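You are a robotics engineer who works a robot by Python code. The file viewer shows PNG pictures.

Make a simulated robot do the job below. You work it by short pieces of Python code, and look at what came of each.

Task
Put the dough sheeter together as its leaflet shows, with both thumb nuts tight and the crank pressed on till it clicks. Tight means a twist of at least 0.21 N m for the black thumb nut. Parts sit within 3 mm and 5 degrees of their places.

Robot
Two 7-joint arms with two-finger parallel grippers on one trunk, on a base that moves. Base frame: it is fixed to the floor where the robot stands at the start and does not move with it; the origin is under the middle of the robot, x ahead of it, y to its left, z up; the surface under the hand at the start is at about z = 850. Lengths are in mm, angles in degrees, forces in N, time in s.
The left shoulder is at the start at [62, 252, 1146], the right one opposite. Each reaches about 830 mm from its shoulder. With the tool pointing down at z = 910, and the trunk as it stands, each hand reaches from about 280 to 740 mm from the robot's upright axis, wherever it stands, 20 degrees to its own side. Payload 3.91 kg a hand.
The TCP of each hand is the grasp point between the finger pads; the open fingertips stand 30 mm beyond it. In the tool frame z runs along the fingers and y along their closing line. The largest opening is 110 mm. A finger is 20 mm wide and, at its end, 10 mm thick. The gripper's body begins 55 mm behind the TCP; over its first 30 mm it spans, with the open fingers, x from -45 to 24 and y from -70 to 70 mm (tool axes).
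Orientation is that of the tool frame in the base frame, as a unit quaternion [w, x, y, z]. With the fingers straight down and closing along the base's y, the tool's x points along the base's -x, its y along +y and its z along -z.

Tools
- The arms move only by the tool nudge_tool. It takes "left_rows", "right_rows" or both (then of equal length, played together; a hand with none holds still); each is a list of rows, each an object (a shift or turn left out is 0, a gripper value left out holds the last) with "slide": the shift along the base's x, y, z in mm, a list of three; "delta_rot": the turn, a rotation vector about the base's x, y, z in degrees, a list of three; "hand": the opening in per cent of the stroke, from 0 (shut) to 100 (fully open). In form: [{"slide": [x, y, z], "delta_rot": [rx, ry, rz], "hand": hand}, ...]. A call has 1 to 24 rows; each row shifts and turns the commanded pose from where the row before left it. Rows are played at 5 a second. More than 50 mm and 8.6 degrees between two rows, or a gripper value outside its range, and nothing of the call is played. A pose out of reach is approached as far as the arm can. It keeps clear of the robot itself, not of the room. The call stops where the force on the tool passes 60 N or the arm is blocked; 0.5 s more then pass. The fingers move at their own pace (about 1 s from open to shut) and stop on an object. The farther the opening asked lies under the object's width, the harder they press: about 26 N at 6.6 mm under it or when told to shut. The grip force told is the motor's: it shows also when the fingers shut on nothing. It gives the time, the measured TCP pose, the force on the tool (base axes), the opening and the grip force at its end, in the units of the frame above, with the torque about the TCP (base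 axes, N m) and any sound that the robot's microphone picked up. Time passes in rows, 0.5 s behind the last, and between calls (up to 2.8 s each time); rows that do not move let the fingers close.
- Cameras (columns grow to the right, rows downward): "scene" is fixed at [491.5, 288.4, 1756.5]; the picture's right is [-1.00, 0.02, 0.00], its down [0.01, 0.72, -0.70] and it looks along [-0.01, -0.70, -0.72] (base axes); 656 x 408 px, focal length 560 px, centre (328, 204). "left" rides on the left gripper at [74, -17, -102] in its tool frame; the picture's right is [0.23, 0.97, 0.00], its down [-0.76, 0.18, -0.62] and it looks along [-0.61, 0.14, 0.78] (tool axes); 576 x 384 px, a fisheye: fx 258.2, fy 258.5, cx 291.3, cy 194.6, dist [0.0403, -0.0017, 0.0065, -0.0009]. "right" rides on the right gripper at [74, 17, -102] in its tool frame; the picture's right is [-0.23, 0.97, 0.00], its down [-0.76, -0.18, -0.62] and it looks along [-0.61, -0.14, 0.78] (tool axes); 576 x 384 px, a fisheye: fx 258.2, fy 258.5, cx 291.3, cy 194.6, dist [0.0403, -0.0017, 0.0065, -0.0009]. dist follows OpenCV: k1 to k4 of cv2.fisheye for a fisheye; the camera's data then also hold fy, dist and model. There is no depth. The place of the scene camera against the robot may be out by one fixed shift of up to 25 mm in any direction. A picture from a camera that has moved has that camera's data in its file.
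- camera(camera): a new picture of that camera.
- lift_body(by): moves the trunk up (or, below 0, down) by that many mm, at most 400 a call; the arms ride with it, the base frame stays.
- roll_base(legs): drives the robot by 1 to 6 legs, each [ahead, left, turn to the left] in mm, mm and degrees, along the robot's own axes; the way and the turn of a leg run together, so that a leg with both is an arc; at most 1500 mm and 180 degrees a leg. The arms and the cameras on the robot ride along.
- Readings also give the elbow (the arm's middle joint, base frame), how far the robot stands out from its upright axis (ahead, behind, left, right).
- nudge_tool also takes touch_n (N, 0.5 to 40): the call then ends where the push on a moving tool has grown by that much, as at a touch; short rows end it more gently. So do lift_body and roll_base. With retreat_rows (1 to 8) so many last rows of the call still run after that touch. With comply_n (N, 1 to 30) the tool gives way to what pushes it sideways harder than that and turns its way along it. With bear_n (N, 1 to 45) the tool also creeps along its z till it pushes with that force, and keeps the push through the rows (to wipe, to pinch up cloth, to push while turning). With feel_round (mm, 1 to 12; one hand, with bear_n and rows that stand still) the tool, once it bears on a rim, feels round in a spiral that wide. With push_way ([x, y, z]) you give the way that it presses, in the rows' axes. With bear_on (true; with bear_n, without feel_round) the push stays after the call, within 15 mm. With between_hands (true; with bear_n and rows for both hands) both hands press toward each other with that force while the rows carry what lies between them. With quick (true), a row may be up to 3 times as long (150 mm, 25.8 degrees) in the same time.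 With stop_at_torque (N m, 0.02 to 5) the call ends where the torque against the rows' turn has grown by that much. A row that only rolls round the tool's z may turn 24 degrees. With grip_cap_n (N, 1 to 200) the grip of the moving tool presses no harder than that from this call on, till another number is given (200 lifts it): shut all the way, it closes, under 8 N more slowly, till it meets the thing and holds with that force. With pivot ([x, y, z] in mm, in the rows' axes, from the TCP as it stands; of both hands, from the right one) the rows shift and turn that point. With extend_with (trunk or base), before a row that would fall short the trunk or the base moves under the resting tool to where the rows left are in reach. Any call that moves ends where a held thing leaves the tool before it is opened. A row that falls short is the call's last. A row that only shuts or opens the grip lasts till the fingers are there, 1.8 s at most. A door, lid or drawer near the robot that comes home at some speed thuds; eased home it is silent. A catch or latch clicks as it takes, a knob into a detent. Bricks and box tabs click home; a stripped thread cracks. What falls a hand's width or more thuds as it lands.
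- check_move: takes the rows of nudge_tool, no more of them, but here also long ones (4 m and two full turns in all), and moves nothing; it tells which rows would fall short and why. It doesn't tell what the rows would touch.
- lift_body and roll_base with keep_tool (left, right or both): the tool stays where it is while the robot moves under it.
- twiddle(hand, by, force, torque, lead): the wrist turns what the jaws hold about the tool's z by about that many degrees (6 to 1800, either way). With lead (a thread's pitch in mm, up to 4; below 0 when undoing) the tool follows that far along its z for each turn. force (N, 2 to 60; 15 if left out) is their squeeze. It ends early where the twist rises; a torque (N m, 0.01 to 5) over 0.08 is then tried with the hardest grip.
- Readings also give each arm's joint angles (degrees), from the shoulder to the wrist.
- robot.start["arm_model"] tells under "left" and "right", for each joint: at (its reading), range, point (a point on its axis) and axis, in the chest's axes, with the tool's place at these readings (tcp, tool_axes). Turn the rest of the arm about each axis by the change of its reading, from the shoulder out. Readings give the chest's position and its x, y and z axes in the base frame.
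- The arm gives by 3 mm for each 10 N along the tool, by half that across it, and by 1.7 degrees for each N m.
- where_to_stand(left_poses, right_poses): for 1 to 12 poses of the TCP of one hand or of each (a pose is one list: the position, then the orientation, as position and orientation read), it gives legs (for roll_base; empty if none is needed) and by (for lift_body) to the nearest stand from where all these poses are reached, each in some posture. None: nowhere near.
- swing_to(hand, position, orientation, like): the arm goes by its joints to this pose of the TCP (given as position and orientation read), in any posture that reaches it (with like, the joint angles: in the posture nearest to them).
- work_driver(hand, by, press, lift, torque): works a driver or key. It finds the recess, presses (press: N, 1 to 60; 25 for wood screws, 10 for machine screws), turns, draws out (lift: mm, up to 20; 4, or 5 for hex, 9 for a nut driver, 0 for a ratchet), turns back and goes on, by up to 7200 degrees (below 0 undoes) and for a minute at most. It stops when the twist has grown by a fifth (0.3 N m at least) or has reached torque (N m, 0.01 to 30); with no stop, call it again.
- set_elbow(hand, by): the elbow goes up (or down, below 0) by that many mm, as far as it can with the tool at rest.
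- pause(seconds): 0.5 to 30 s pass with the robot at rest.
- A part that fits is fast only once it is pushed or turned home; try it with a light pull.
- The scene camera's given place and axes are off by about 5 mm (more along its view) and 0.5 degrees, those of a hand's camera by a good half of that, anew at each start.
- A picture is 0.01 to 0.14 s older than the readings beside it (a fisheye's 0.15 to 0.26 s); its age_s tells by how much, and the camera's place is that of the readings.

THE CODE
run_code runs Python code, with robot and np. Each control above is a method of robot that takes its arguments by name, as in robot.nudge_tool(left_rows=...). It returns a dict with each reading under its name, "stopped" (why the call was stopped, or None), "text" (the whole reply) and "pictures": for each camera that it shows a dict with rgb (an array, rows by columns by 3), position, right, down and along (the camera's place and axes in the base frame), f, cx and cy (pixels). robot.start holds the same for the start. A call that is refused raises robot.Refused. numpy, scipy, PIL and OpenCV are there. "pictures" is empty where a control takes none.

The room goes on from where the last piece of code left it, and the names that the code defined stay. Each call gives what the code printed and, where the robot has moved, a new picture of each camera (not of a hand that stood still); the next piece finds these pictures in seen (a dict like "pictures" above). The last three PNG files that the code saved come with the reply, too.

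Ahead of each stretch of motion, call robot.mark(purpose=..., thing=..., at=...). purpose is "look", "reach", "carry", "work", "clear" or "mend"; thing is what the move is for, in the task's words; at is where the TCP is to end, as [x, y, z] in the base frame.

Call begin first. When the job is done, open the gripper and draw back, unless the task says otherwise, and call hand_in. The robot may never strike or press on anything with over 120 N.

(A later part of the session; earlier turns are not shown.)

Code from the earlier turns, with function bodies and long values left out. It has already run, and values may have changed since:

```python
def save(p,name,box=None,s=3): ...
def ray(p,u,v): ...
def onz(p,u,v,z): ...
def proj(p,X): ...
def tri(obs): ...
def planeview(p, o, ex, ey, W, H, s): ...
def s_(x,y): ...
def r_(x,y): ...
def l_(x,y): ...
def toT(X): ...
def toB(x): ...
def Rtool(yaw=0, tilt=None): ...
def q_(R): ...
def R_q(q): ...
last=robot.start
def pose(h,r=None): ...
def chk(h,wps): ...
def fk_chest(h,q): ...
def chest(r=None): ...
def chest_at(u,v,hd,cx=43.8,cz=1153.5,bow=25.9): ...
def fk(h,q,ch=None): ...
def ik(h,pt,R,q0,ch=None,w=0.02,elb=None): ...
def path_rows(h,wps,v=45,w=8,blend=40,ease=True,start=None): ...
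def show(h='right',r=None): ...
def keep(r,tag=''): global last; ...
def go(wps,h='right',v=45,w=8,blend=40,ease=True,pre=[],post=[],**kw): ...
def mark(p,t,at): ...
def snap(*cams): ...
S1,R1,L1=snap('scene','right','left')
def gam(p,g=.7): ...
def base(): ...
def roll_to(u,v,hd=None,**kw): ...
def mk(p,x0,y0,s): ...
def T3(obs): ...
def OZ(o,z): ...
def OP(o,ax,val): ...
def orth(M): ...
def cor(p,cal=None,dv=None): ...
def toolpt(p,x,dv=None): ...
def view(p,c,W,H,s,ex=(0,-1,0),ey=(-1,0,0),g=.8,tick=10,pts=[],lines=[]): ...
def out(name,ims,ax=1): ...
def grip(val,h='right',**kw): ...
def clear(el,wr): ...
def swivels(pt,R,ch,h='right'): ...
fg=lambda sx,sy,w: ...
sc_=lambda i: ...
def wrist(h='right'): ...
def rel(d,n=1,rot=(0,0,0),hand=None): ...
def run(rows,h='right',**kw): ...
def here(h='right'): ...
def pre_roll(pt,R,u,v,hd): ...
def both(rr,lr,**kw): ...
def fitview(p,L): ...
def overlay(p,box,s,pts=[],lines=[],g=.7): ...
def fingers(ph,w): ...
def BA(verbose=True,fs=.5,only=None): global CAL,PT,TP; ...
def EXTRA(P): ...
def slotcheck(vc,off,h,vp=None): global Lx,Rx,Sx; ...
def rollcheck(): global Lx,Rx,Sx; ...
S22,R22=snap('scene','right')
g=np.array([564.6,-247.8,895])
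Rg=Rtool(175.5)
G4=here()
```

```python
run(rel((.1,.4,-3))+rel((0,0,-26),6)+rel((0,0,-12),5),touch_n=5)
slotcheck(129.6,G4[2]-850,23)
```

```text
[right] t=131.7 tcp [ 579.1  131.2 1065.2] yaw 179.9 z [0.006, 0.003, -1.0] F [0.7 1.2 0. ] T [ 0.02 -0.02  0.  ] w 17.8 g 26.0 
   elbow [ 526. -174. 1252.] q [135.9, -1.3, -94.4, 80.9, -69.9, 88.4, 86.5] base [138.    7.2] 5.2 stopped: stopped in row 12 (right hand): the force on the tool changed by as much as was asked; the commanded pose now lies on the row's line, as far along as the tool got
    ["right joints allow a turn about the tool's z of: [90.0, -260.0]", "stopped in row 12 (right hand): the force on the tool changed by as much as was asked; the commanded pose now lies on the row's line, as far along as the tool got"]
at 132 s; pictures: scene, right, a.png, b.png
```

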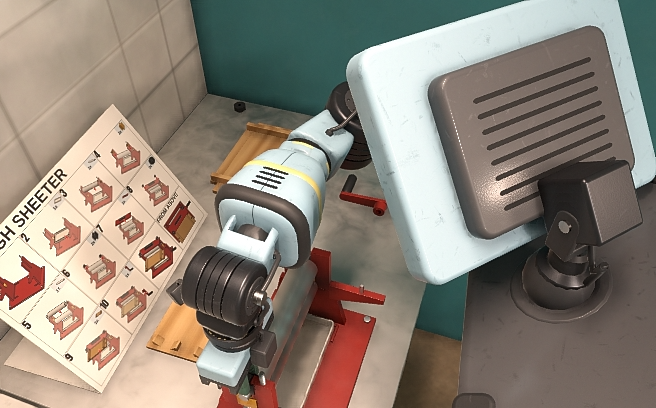

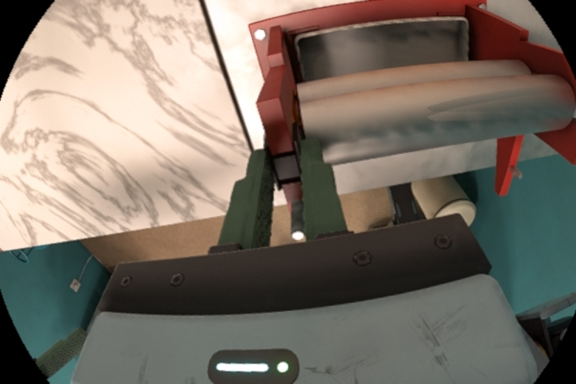

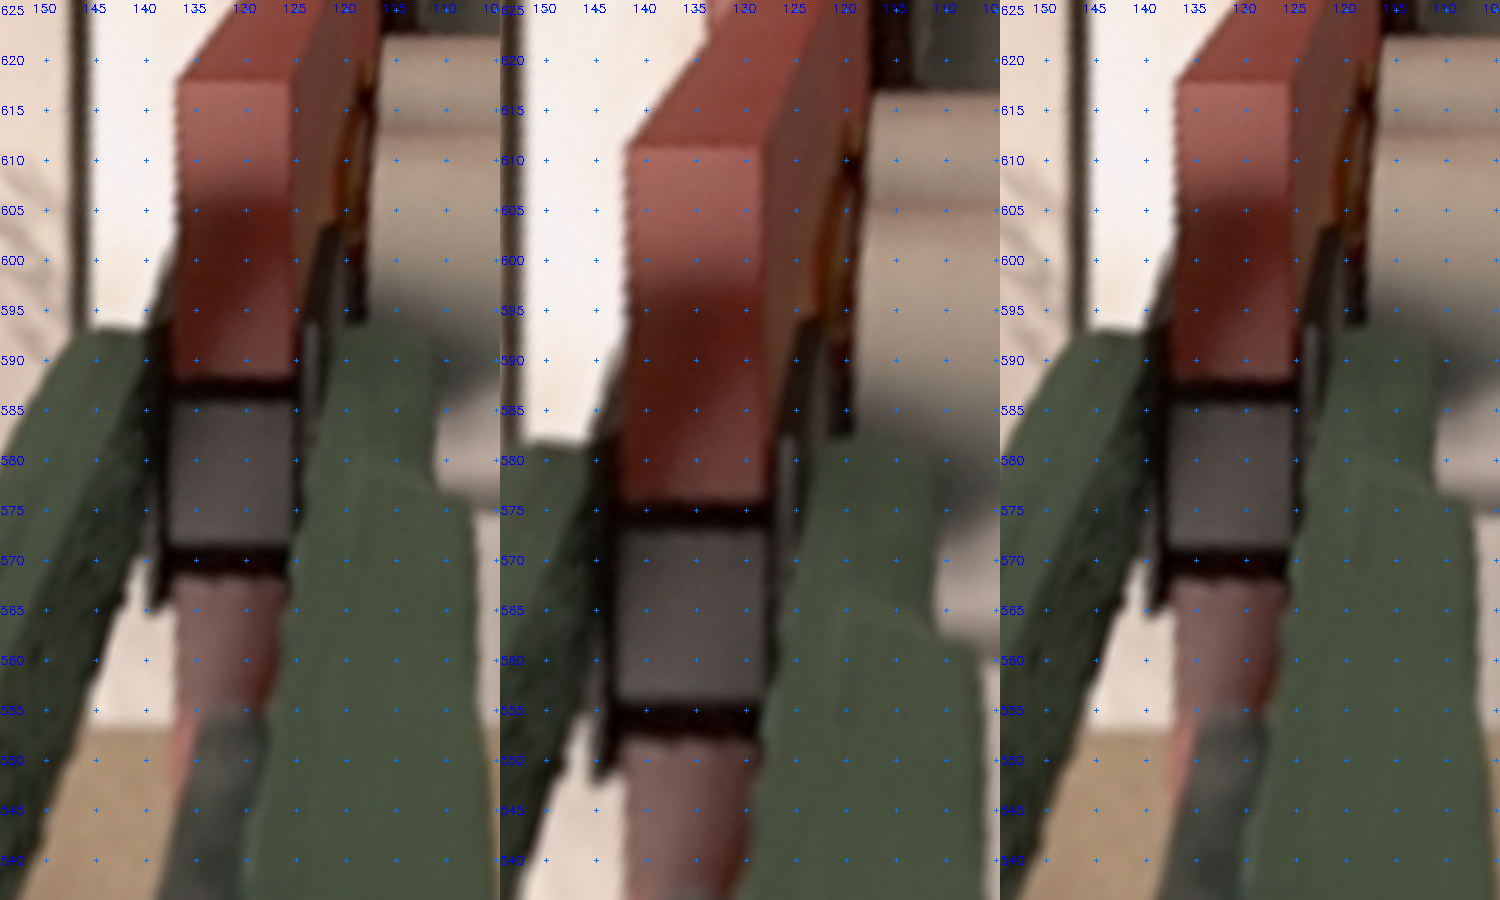

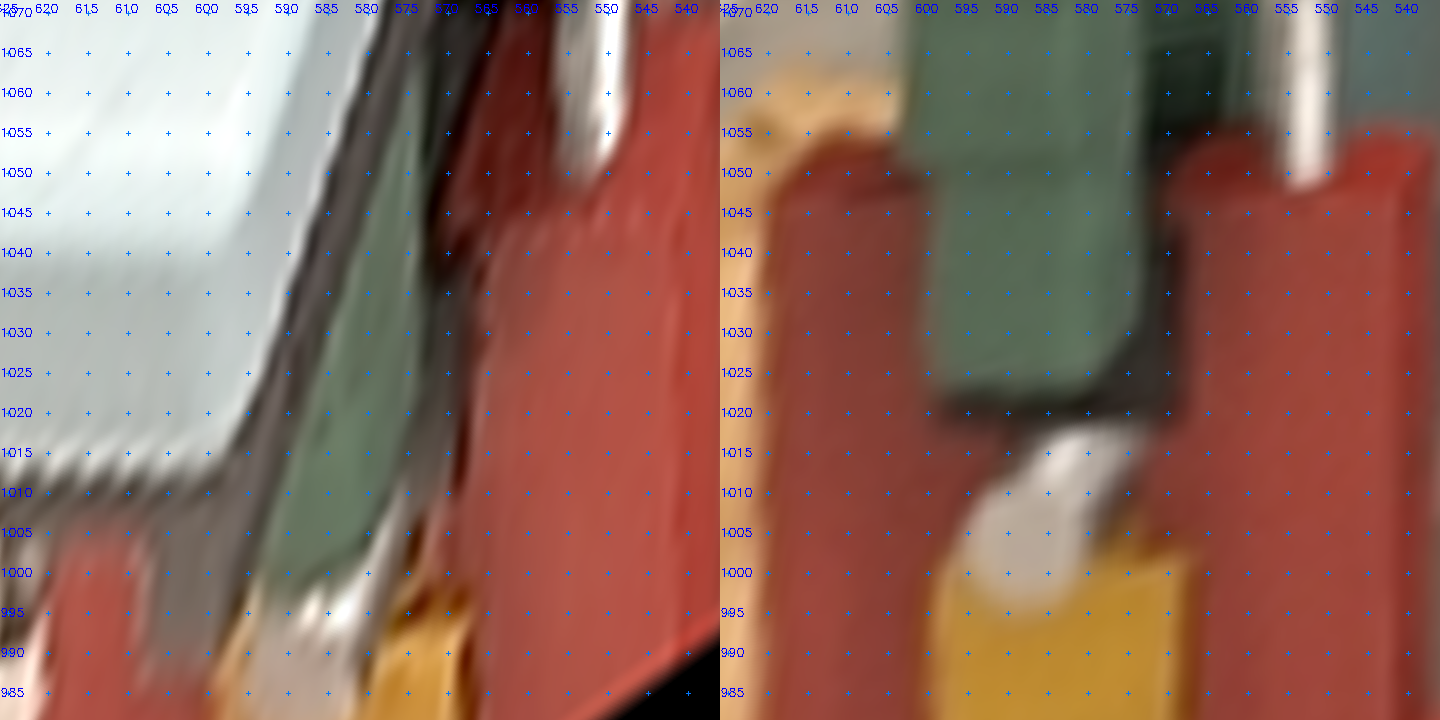

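```python
g=np.array([741.6,-586,895]);Rg=Rtool(180.5)
wps=[((580,131,1140),None),((600,-160,1135),None),(g+[-8,8,85],Rg),(g+[0,0,28],Rg)]
rows=path_rows('right',wps+[(g,Rg)],v=49,blend=50);print(len(rows),robot.check_move(right_rows=rows)['text'])
mark('clear','black block',(580,131,1125))
grip(31)
mark('reach','second black block',g)
go(wps,v=49,blend=45)
S23,R23,L23=snap('scene','right','left')
out('a.png',[view(R23,(742,-586,z),60,70,12,tick=5) for z in (873,850)],1)
out('b.png',[view(p,(581,136,1010),90,130,7,ex=(-1,0,0),ey=(0,0,-1),tick=5) for p in (S23,L23)],1)
```

```text
21 every row is in reach
[right] t=132.3 tcp [ 579.1  131.2 1065.3] yaw 179.9 z [0.006, 0.003, -1.0] F [-0.4  0.2  0.3] T [-0.04 -0.01 -0.01] w 33.8 g 0.2 
   elbow [ 531. -173. 1251.] q [135.9, -1.3, -94.4, 80.9, -70.0, 88.4, 86.5] base [138.    7.2] 5.2 stopped: None
    ['left_mean force: [-0.25, 0.5, -0.22]', 'right_mean force: [-0.18, -0.1, 0.44]', "right joints allow a turn about the tool's z of: [90.0, -260.0]"]
[right] t=136.7 tcp [ 740.1 -588.   922.1] yaw -179.7 z [-0.004, -0.001, -1.0] F [ 1.3 -0.4  0.7] T [0.01 0.04 0.01] w 33.8 g 0.1 
   elbow [ 452. -476. 1136.] q [115.4, 56.2, -97.0, 36.5, -84.2, 85.2, -15.3] base [138.    7.2] 5.2 stopped: None
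    ["right joints allow a turn about the tool's z of: [180.0, -150.0]"]
at 137 s; pictures: scene, right, a.png, b.png
```

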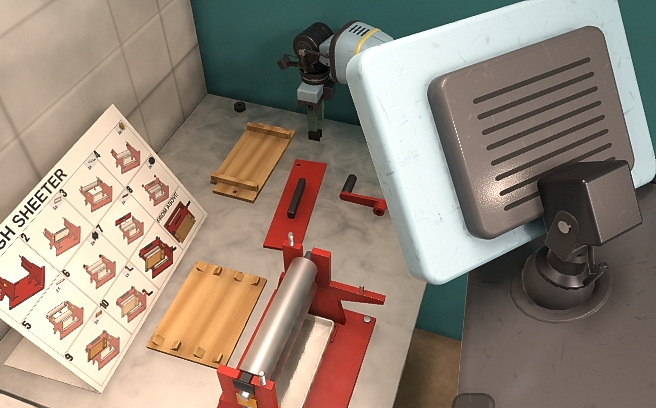

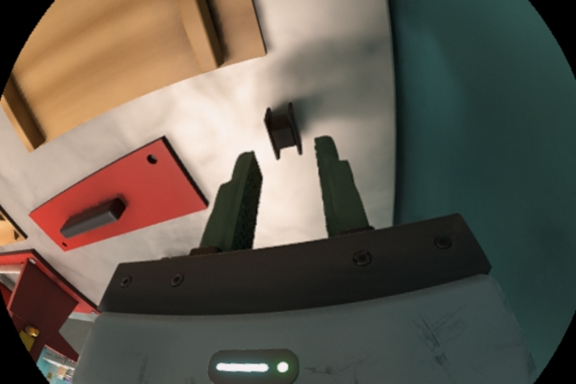

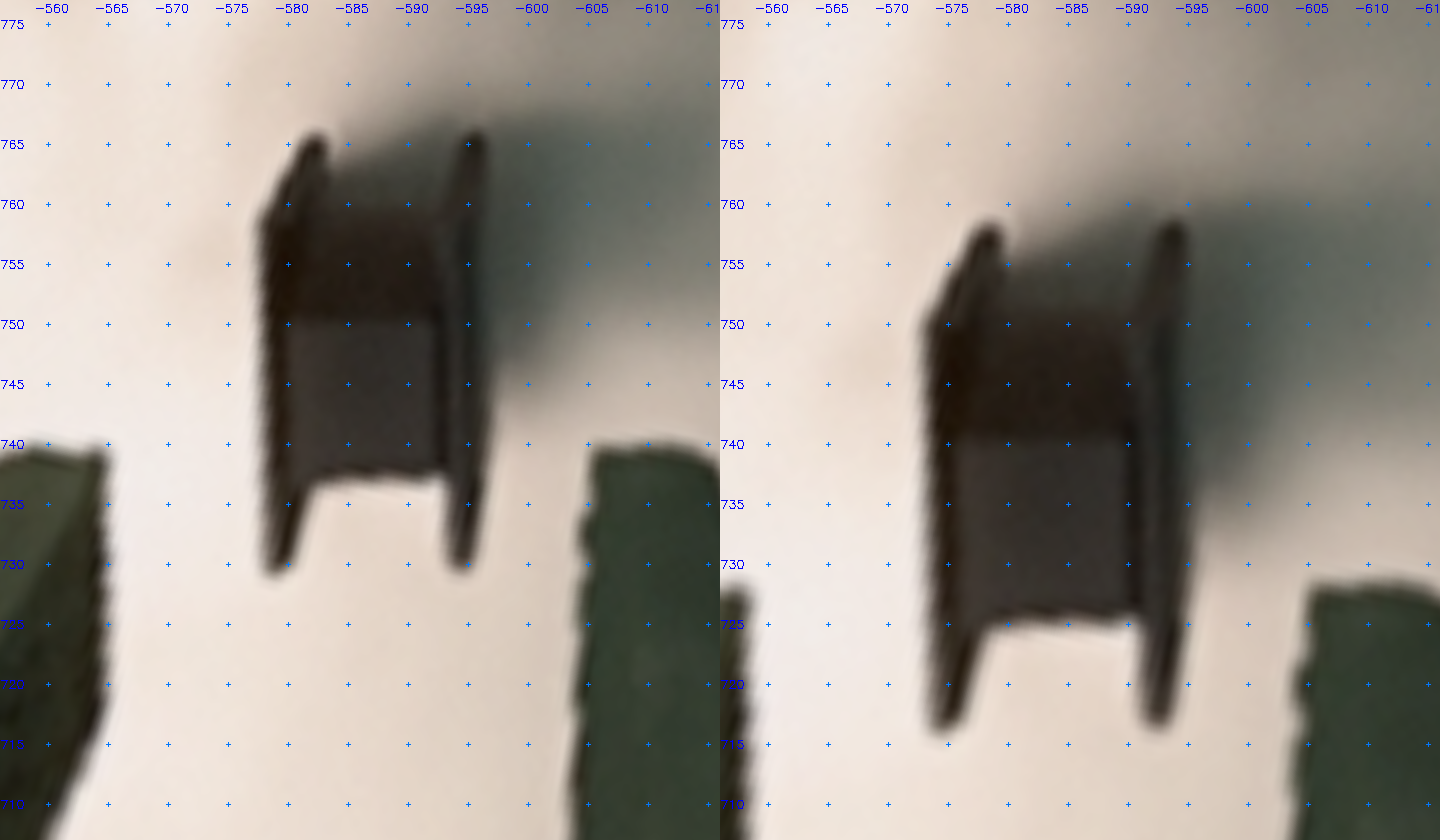

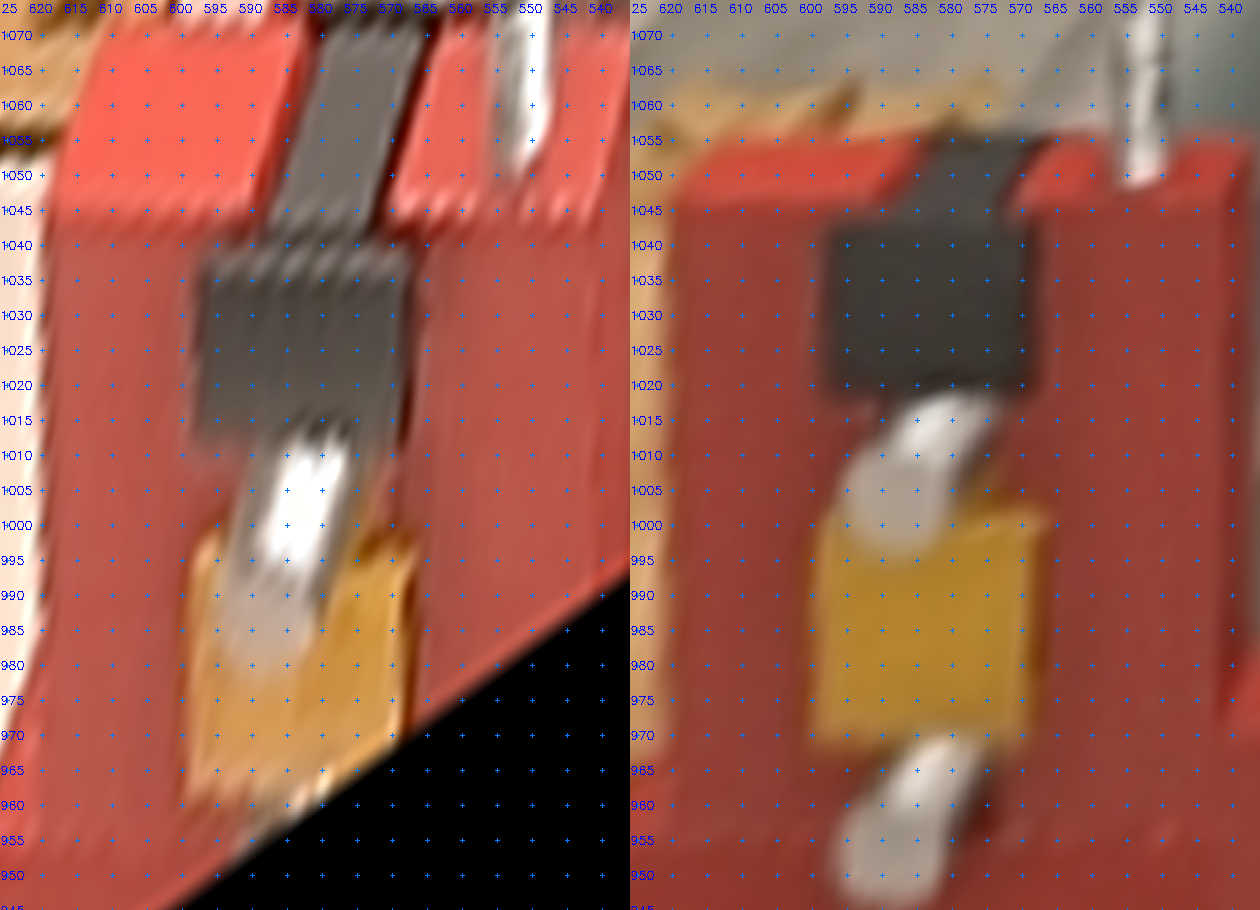

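```python
g=np.array([743.7,-586.5,894.3]);Rg=Rtool(181.3)
go([(g,Rg)],v=20)
grip(0);G5=here()
assert 15<last['right_gripper_width']<20
mark('carry','second black block',(580.5,-102,1065))
go([(g+[-10,12,80],Rg),((580,-230,1145),Rtool(180)),((578.5,-100.5,1145),None),((578.5,-100.5,1099),None)],v=48,blend=50)
slotcheck(-102,G5[2]-850,24)
```

```text
[right] t=137.8 tcp [ 745.7 -585.6  895.1] yaw -178.9 z [-0.002, -0.002, -1.0] F [0.6 0.2 1.1] T [ 0.01  0.01 -0.01] w 33.8 g 0.1 
   elbow [ 459. -470. 1121.] q [111.7, 54.0, -96.4, 33.0, -83.2, 82.4, -17.4] base [138.    7.2] 5.2 stopped: None
    ["right joints allow a turn about the tool's z of: [190.0, -150.0]"]
[right] t=138.3 tcp [ 745.7 -585.7  895.1] yaw -178.4 z [-0.002, -0.0, -1.0] F [ 0.2 -0.2  0. ] T [ 0.04  0.   -0.01] w 17.8 g 25.9 
   elbow [ 463. -468. 1121.] q [111.7, 54.0, -96.4, 32.9, -83.2, 82.4, -17.9] base [138.    7.2] 5.2 stopped: None
    ['left_mean force: [0.3, -0.46, 0.2]', 'right_mean force: [-0.09, -0.4, 0.1]', "right joints allow a turn about the tool's z of: [190.0, -150.0]"]
[right] t=142.0 tcp [ 577.4 -100.  1098.7] yaw 180.0 z [0.002, -0.002, -1.0] F [-0.2 -0.6  0.1] T [ 0.03  0.   -0.01] w 17.8 g 25.6 
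   elbow [ 496. -395. 1255.] q [139.6, 37.5, -92.0, 111.7, -68.4, 94.5, 79.8] base [138.    7.2] 5.2 stopped: None
    ["right joints allow a turn about the tool's z of: [100.0, -250.0]"]
at 142 s; pictures: scene, right, a.png, b.png
```

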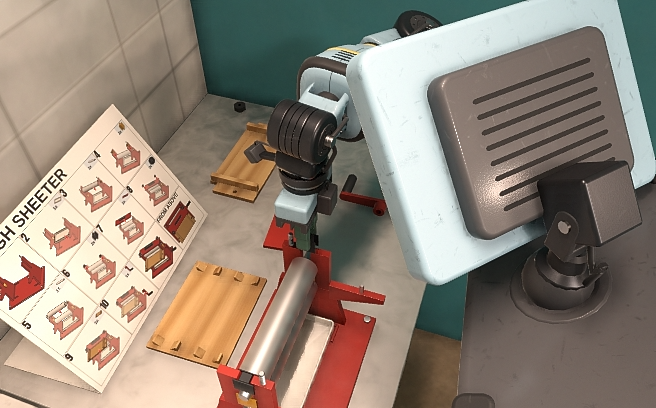

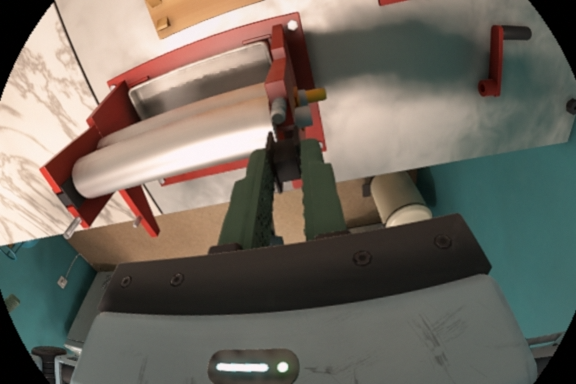

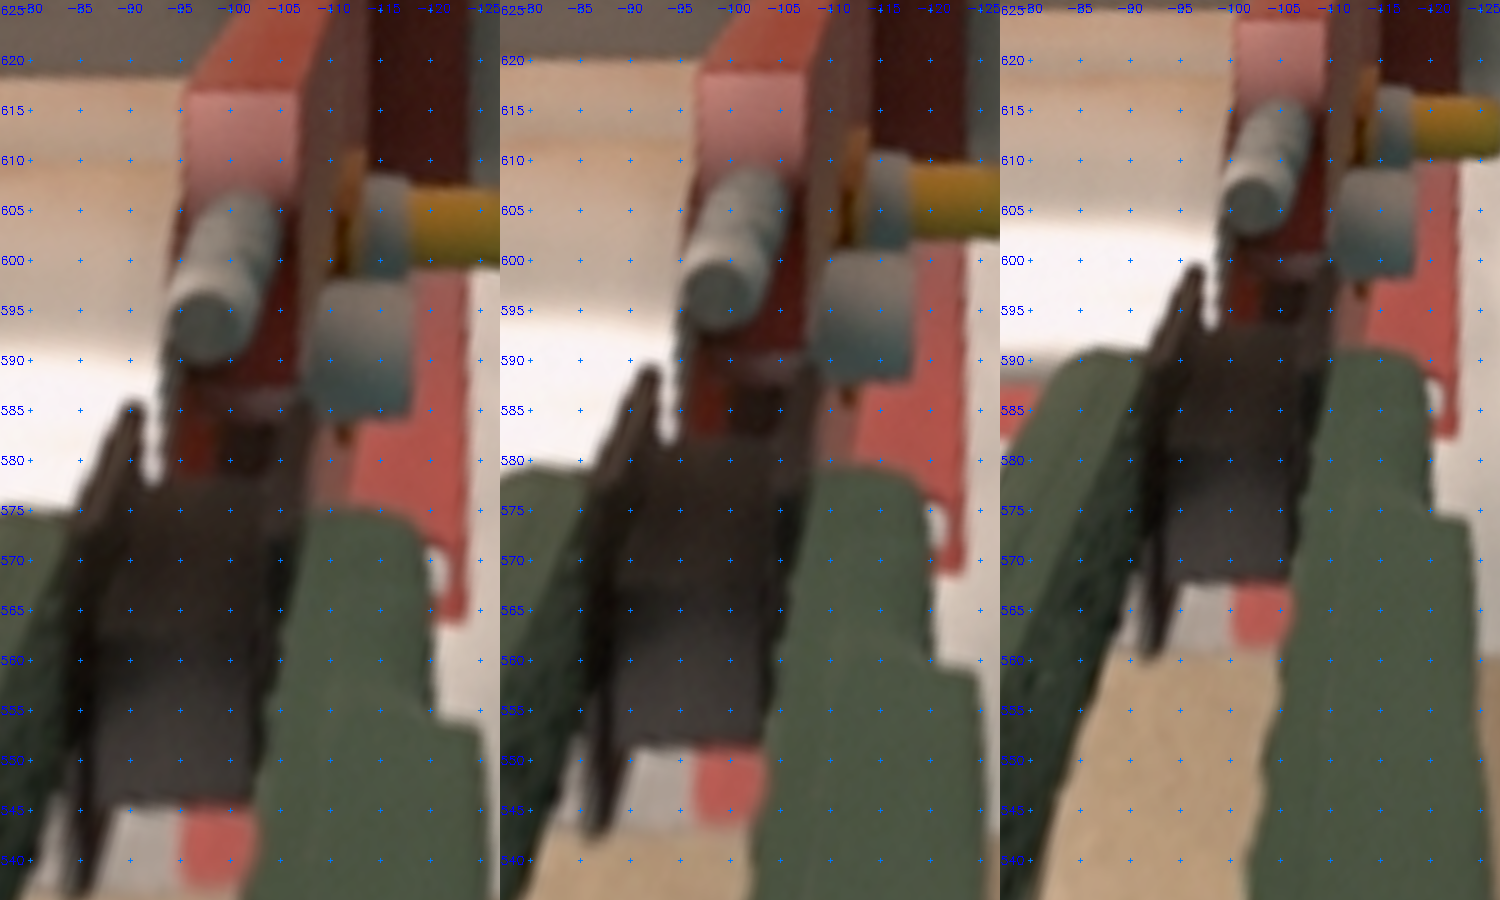

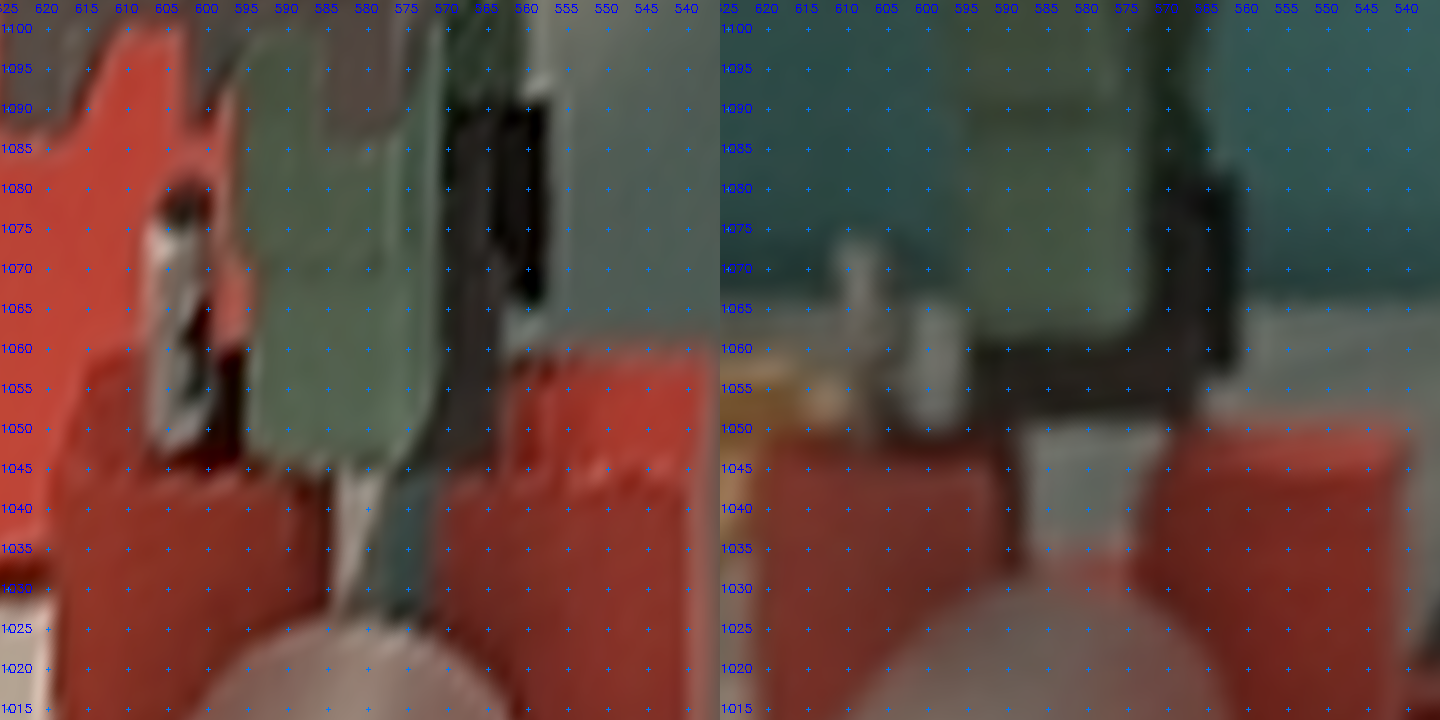

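```python
run(rel((2.1,-1.3,-3))+rel((0,0,-27),7)+rel((0,0,-10),4),touch_n=5)
slotcheck(-102,G5[2]-850,24)
```

```text
[right] t=144.7 tcp [ 580.7 -100.  1065.9] yaw 180.0 z [0.003, -0.004, -1.0] F [ 0.9 -0.7  0.5] T [-0.01 -0.03  0.04] w 17.8 g 26.5 
   elbow [ 499. -397. 1236.] q [136.4, 38.3, -93.7, 113.6, -72.2, 91.9, 80.1] base [137.9   7.2] 5.2 stopped: stopped in row 11 (right hand): the force on the tool changed by as much as was asked; the commanded pose now lies on the row's line, as far along as the tool got
    ["right joints allow a turn about the tool's z of: [100.0, -250.0]", "stopped in row 11 (right hand): the force on the tool changed by as much as was asked; the commanded pose now lies on the row's line, as far along as the tool got"]
at 145 s; pictures: scene, right, a.png, b.png
```

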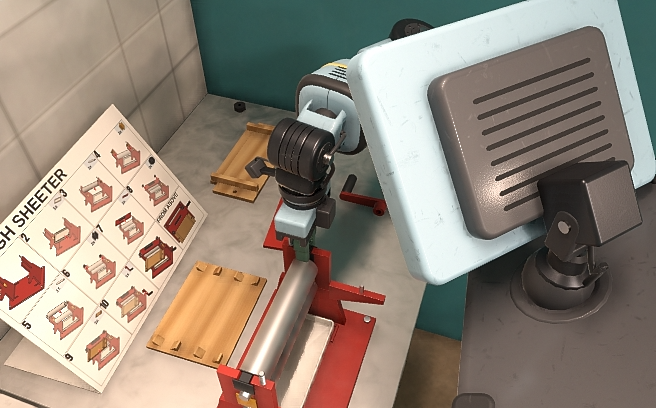

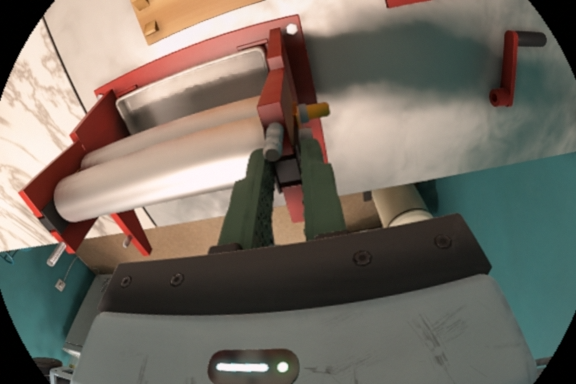

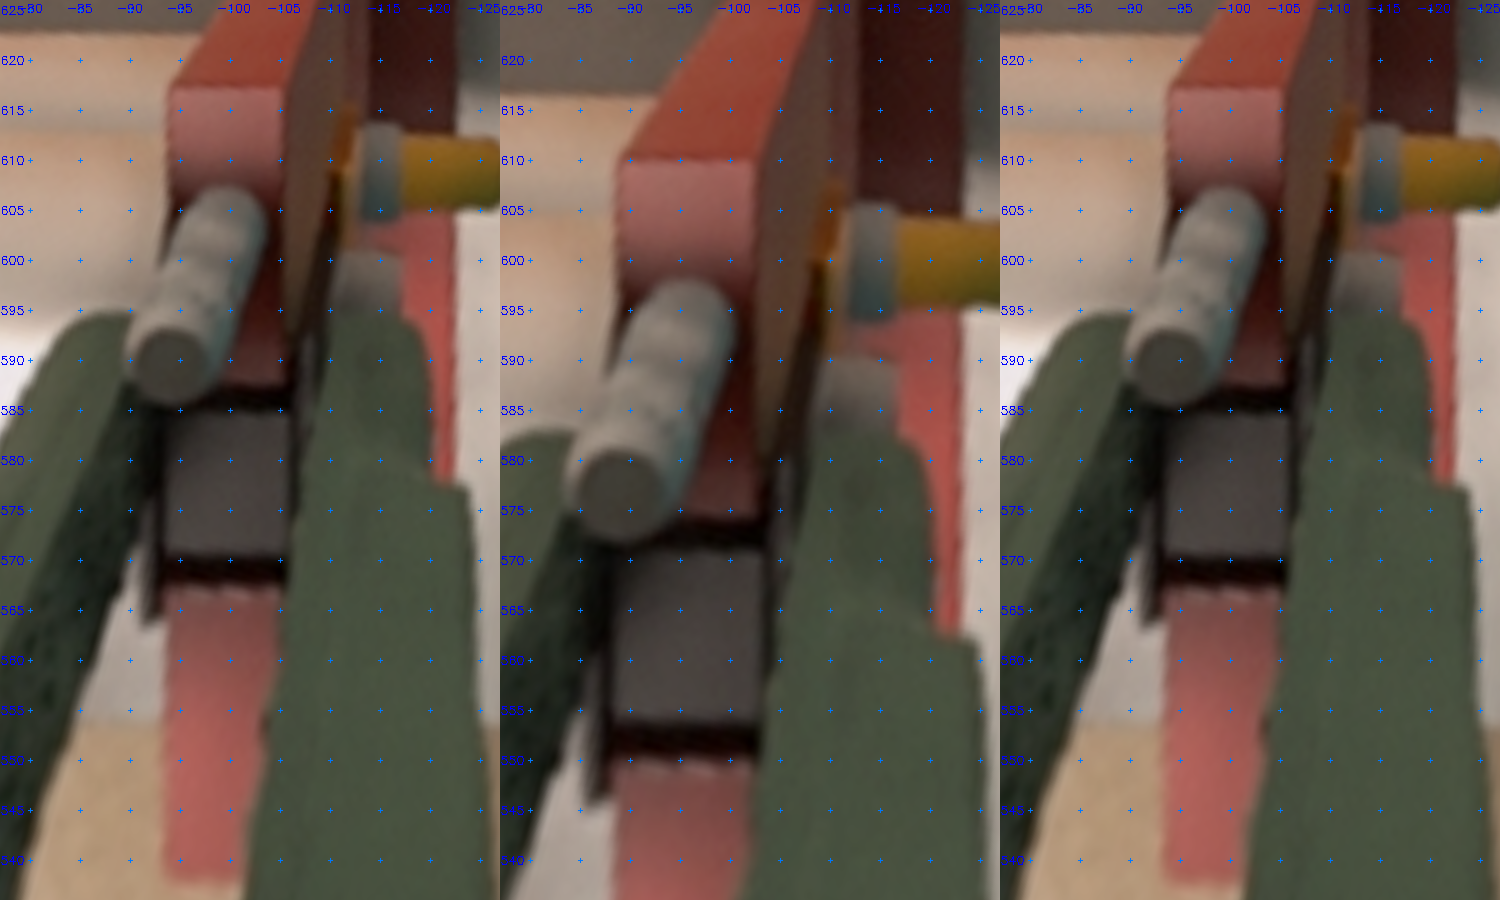

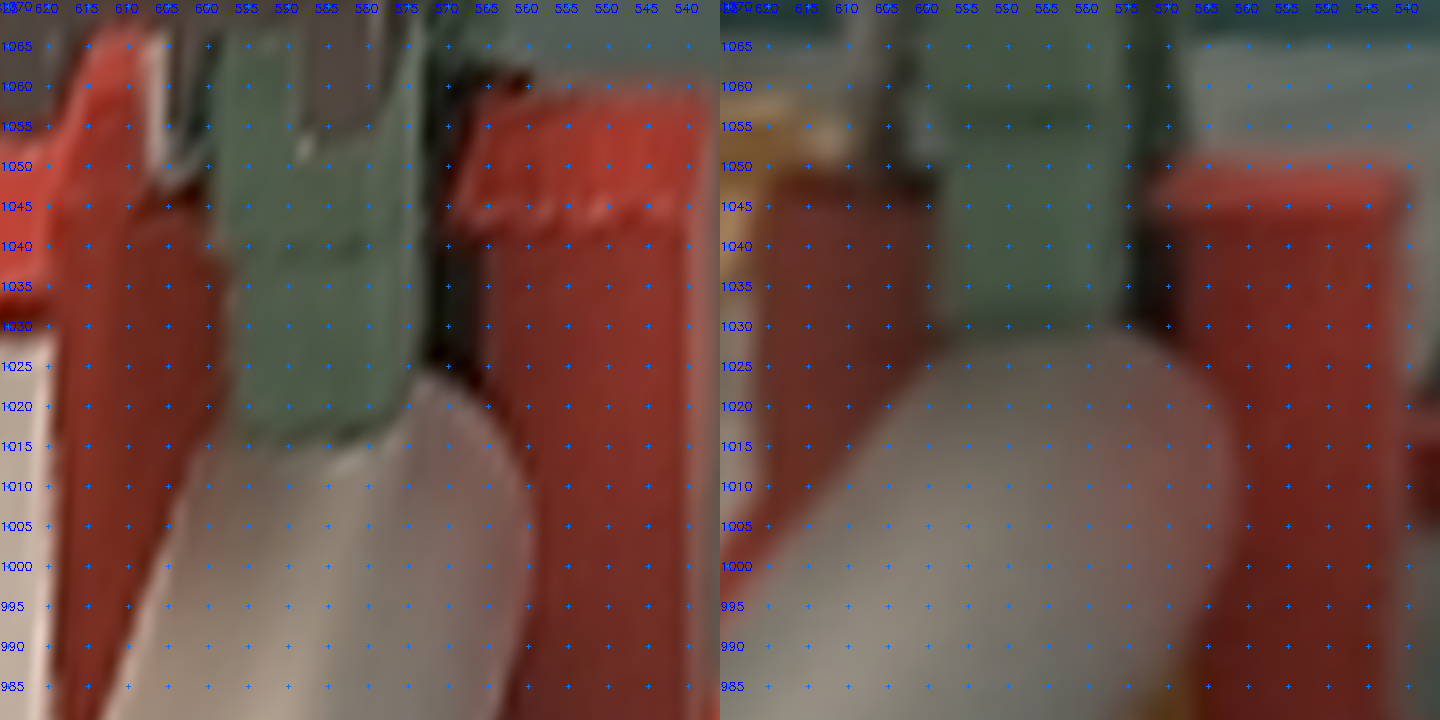

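```python
g=np.array([704.3,-361.7,890]);Rg=Rtool(-83)
mark('clear','second black block',(580,-101,1125))
grip(31)
mark('reach','bridge plate',g)
go([((580,-101,1140),None),((640,-230,1120),Rtool(-140)),(g+[0,0,75],Rg),(g,Rg)],v=42,blend=40)
S24,R24=snap('scene','right')
out('a.png',view(R24,(704,-350,856),180,110,7))
out('b.png',[view(p,(704,-361.7,z),300,110,4.5) for p,z in ((R1,856),(R1,874),(R24,874))],0)
```

```text
[right] t=145.2 tcp [ 579.8 -101.4 1066.1] yaw -179.9 z [0.003, -0.004, -1.0] F [-0.2 -0.4  0.3] T [0.04 0.   0.02] w 34.1 g 0.1 
   elbow [ 499. -399. 1236.] q [136.4, 38.4, -93.7, 113.9, -72.2, 91.9, 80.3] base [138.    7.2] 5.2 stopped: None
    ['left_mean force: [-0.12, 0.15, -0.3]', 'right_mean force: [-0.01, 0.1, 0.11]', "right joints allow a turn about the tool's z of: [100.0, -250.0]"]
[right] t=149.3 tcp [ 704.4 -360.   890.8] yaw -83.4 z [-0.002, 0.001, -1.0] F [ 0.7 -0.2  0. ] T [0.01 0.04 0.03] w 34.1 g 0.1 
   elbow [ 431. -500. 1123.] q [111.9, 61.0, -94.3, 88.0, -91.8, 81.8, -64.4] base [138.    7.2] 5.2 stopped: None
    ["right joints allow a turn about the tool's z of: [230.0, -100.0]"]
at 149 s; pictures: scene, right, a.png, b.png
```

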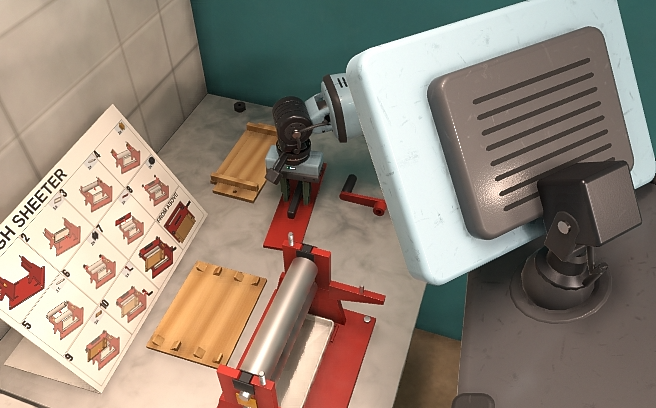

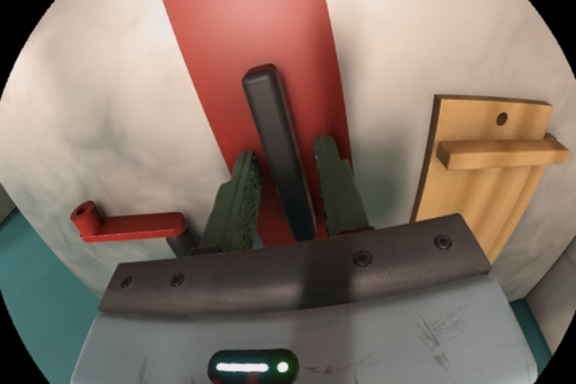

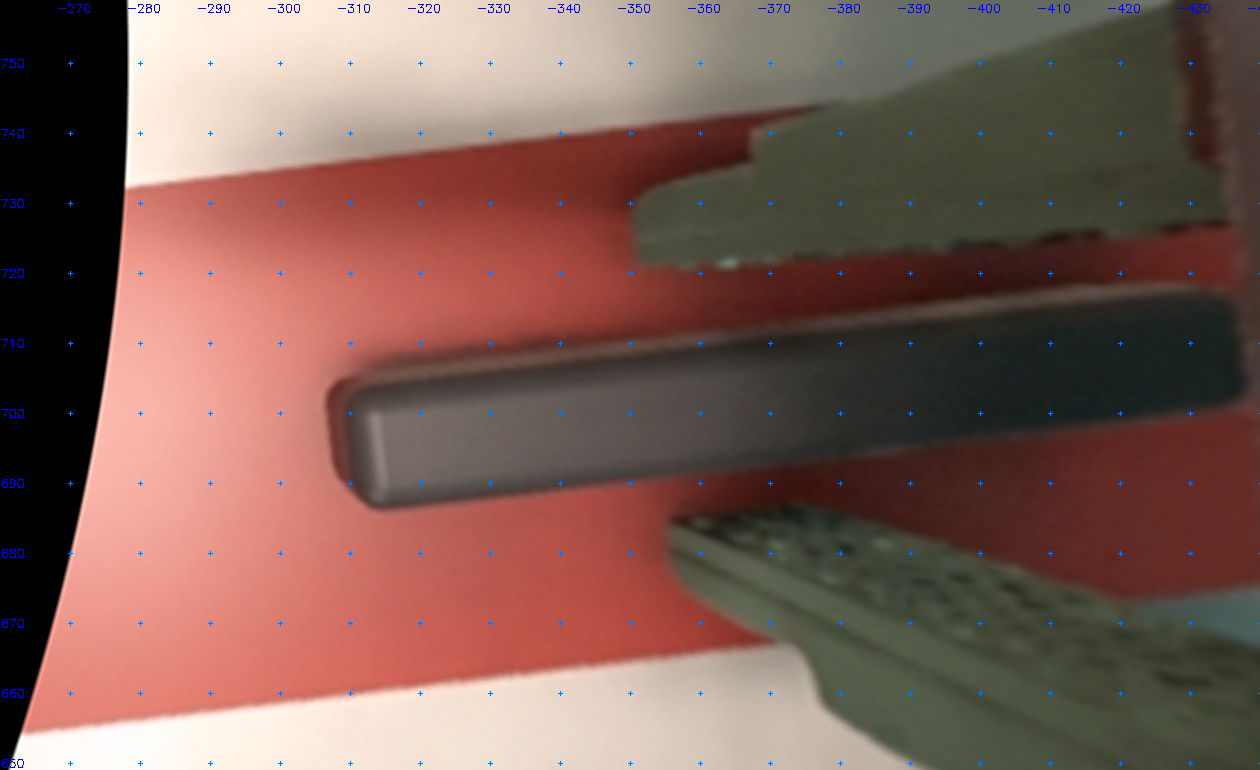

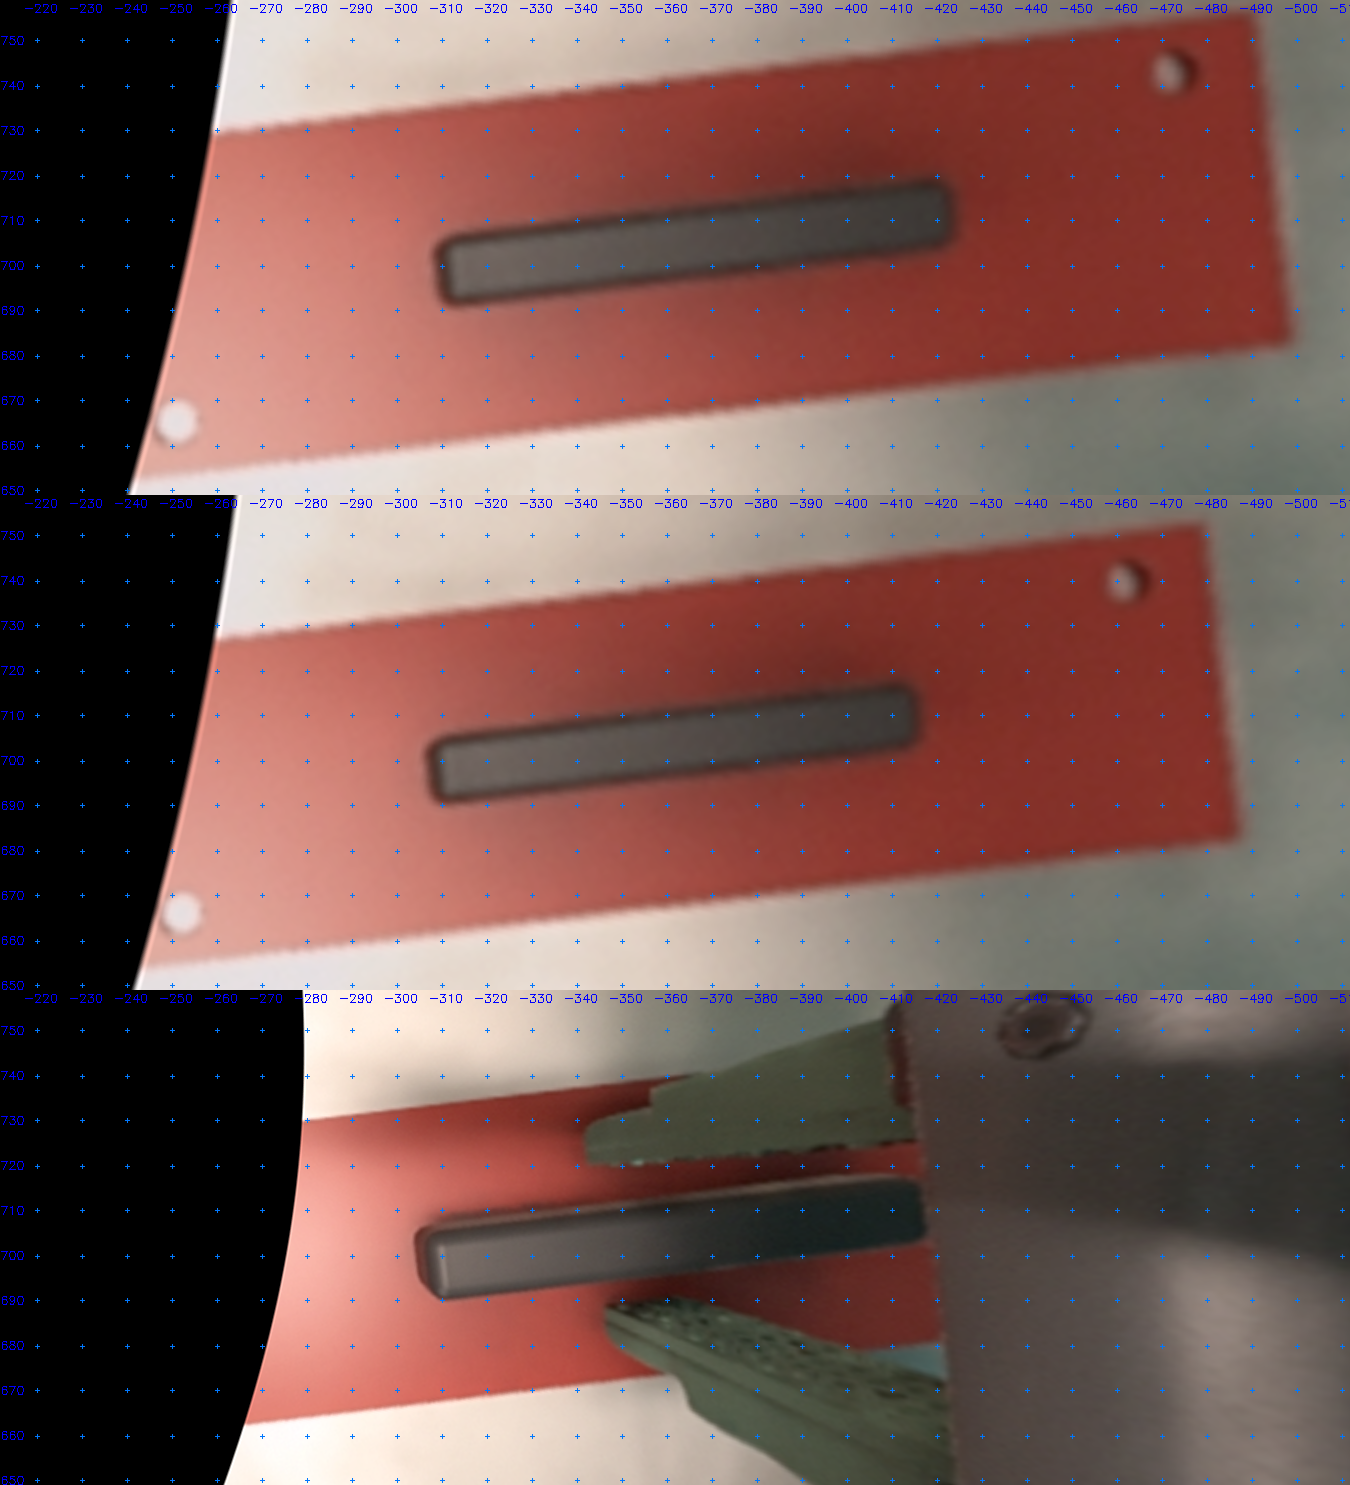

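```python
run(rel((.2,-1.5,-1.5),1,rot=(0,0,.35),hand=0)+[{},{},{}])
G6=here();R25=snap('right');assert 11<last['right_gripper_width']<16
mark('carry','bridge plate',(580,14,1085))
Rt=Rtool(-90)
go([(G6+[-5,0,60],None),((630,-330,1145),Rt),((580,13.8,1145),Rt),((580,13.8,1117),Rt)],v=34,blend=50,pre=rel((0,0,0)))
def brcheck():
    global Sx,Rx,Lx
    Sx,Rx,Lx=snap('scene','right','left')
    za=here()[2]-(G6[2]-856)
    rect=[[(580.5+a,13.8+b,za) for a,b in((37.5,134),(37.5,-134),(-37.5,-134),(-37.5,134),(37.5,134))]]
    out('a.png',[view(p,(581,10,za),320,100,4.7,pts=[(555.4,129.6,za),(605.6,-102,za)],lines=rect) for p in (Sx,Rx,Lx)],0)
    save(gam(Lx),'b.png',(130,30,290,170),8)
    save(gam(Sx),'c.png',(200,210,350,408),7)
brcheck()
```

```text
[right] t=150.2 tcp [ 703.6 -361.3  890.8] yaw -83.1 z [-0.001, 0.003, -1.0] F [-1.9  0.4  4.3] T [-0.01  0.03 -0.12] w 15.7 g 25.9 
   elbow [ 431. -500. 1123.] q [111.7, 61.0, -94.3, 87.8, -91.8, 81.7, -65.0] base [138.    7.2] 5.2 stopped: None
    ['left_mean force: [-0.01, -0.12, 0.18]', 'right_mean force: [-0.73, 1.45, 3.72]', "right joints allow a turn about the tool's z of: [230.0, -100.0]"]
[right] t=155.1 tcp [ 580.2   12.2 1113.6] yaw -89.8 z [0.002, -0.001, -1.0] F [ 0.1 -1.  -5. ] T [ 0.01 -0.04  0.01] w 15.7 g 25.9 
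   elbow [ 528. -290. 1266.] q [138.7, 18.5, -89.4, 97.5, -67.8, 94.8, -5.3] base [138.    7.2] 5.2 stopped: None
    ["right joints allow a turn about the tool's z of: [190.0, -170.0]"]
at 155 s; pictures: scene, right, a.png, b.png, c.png
```

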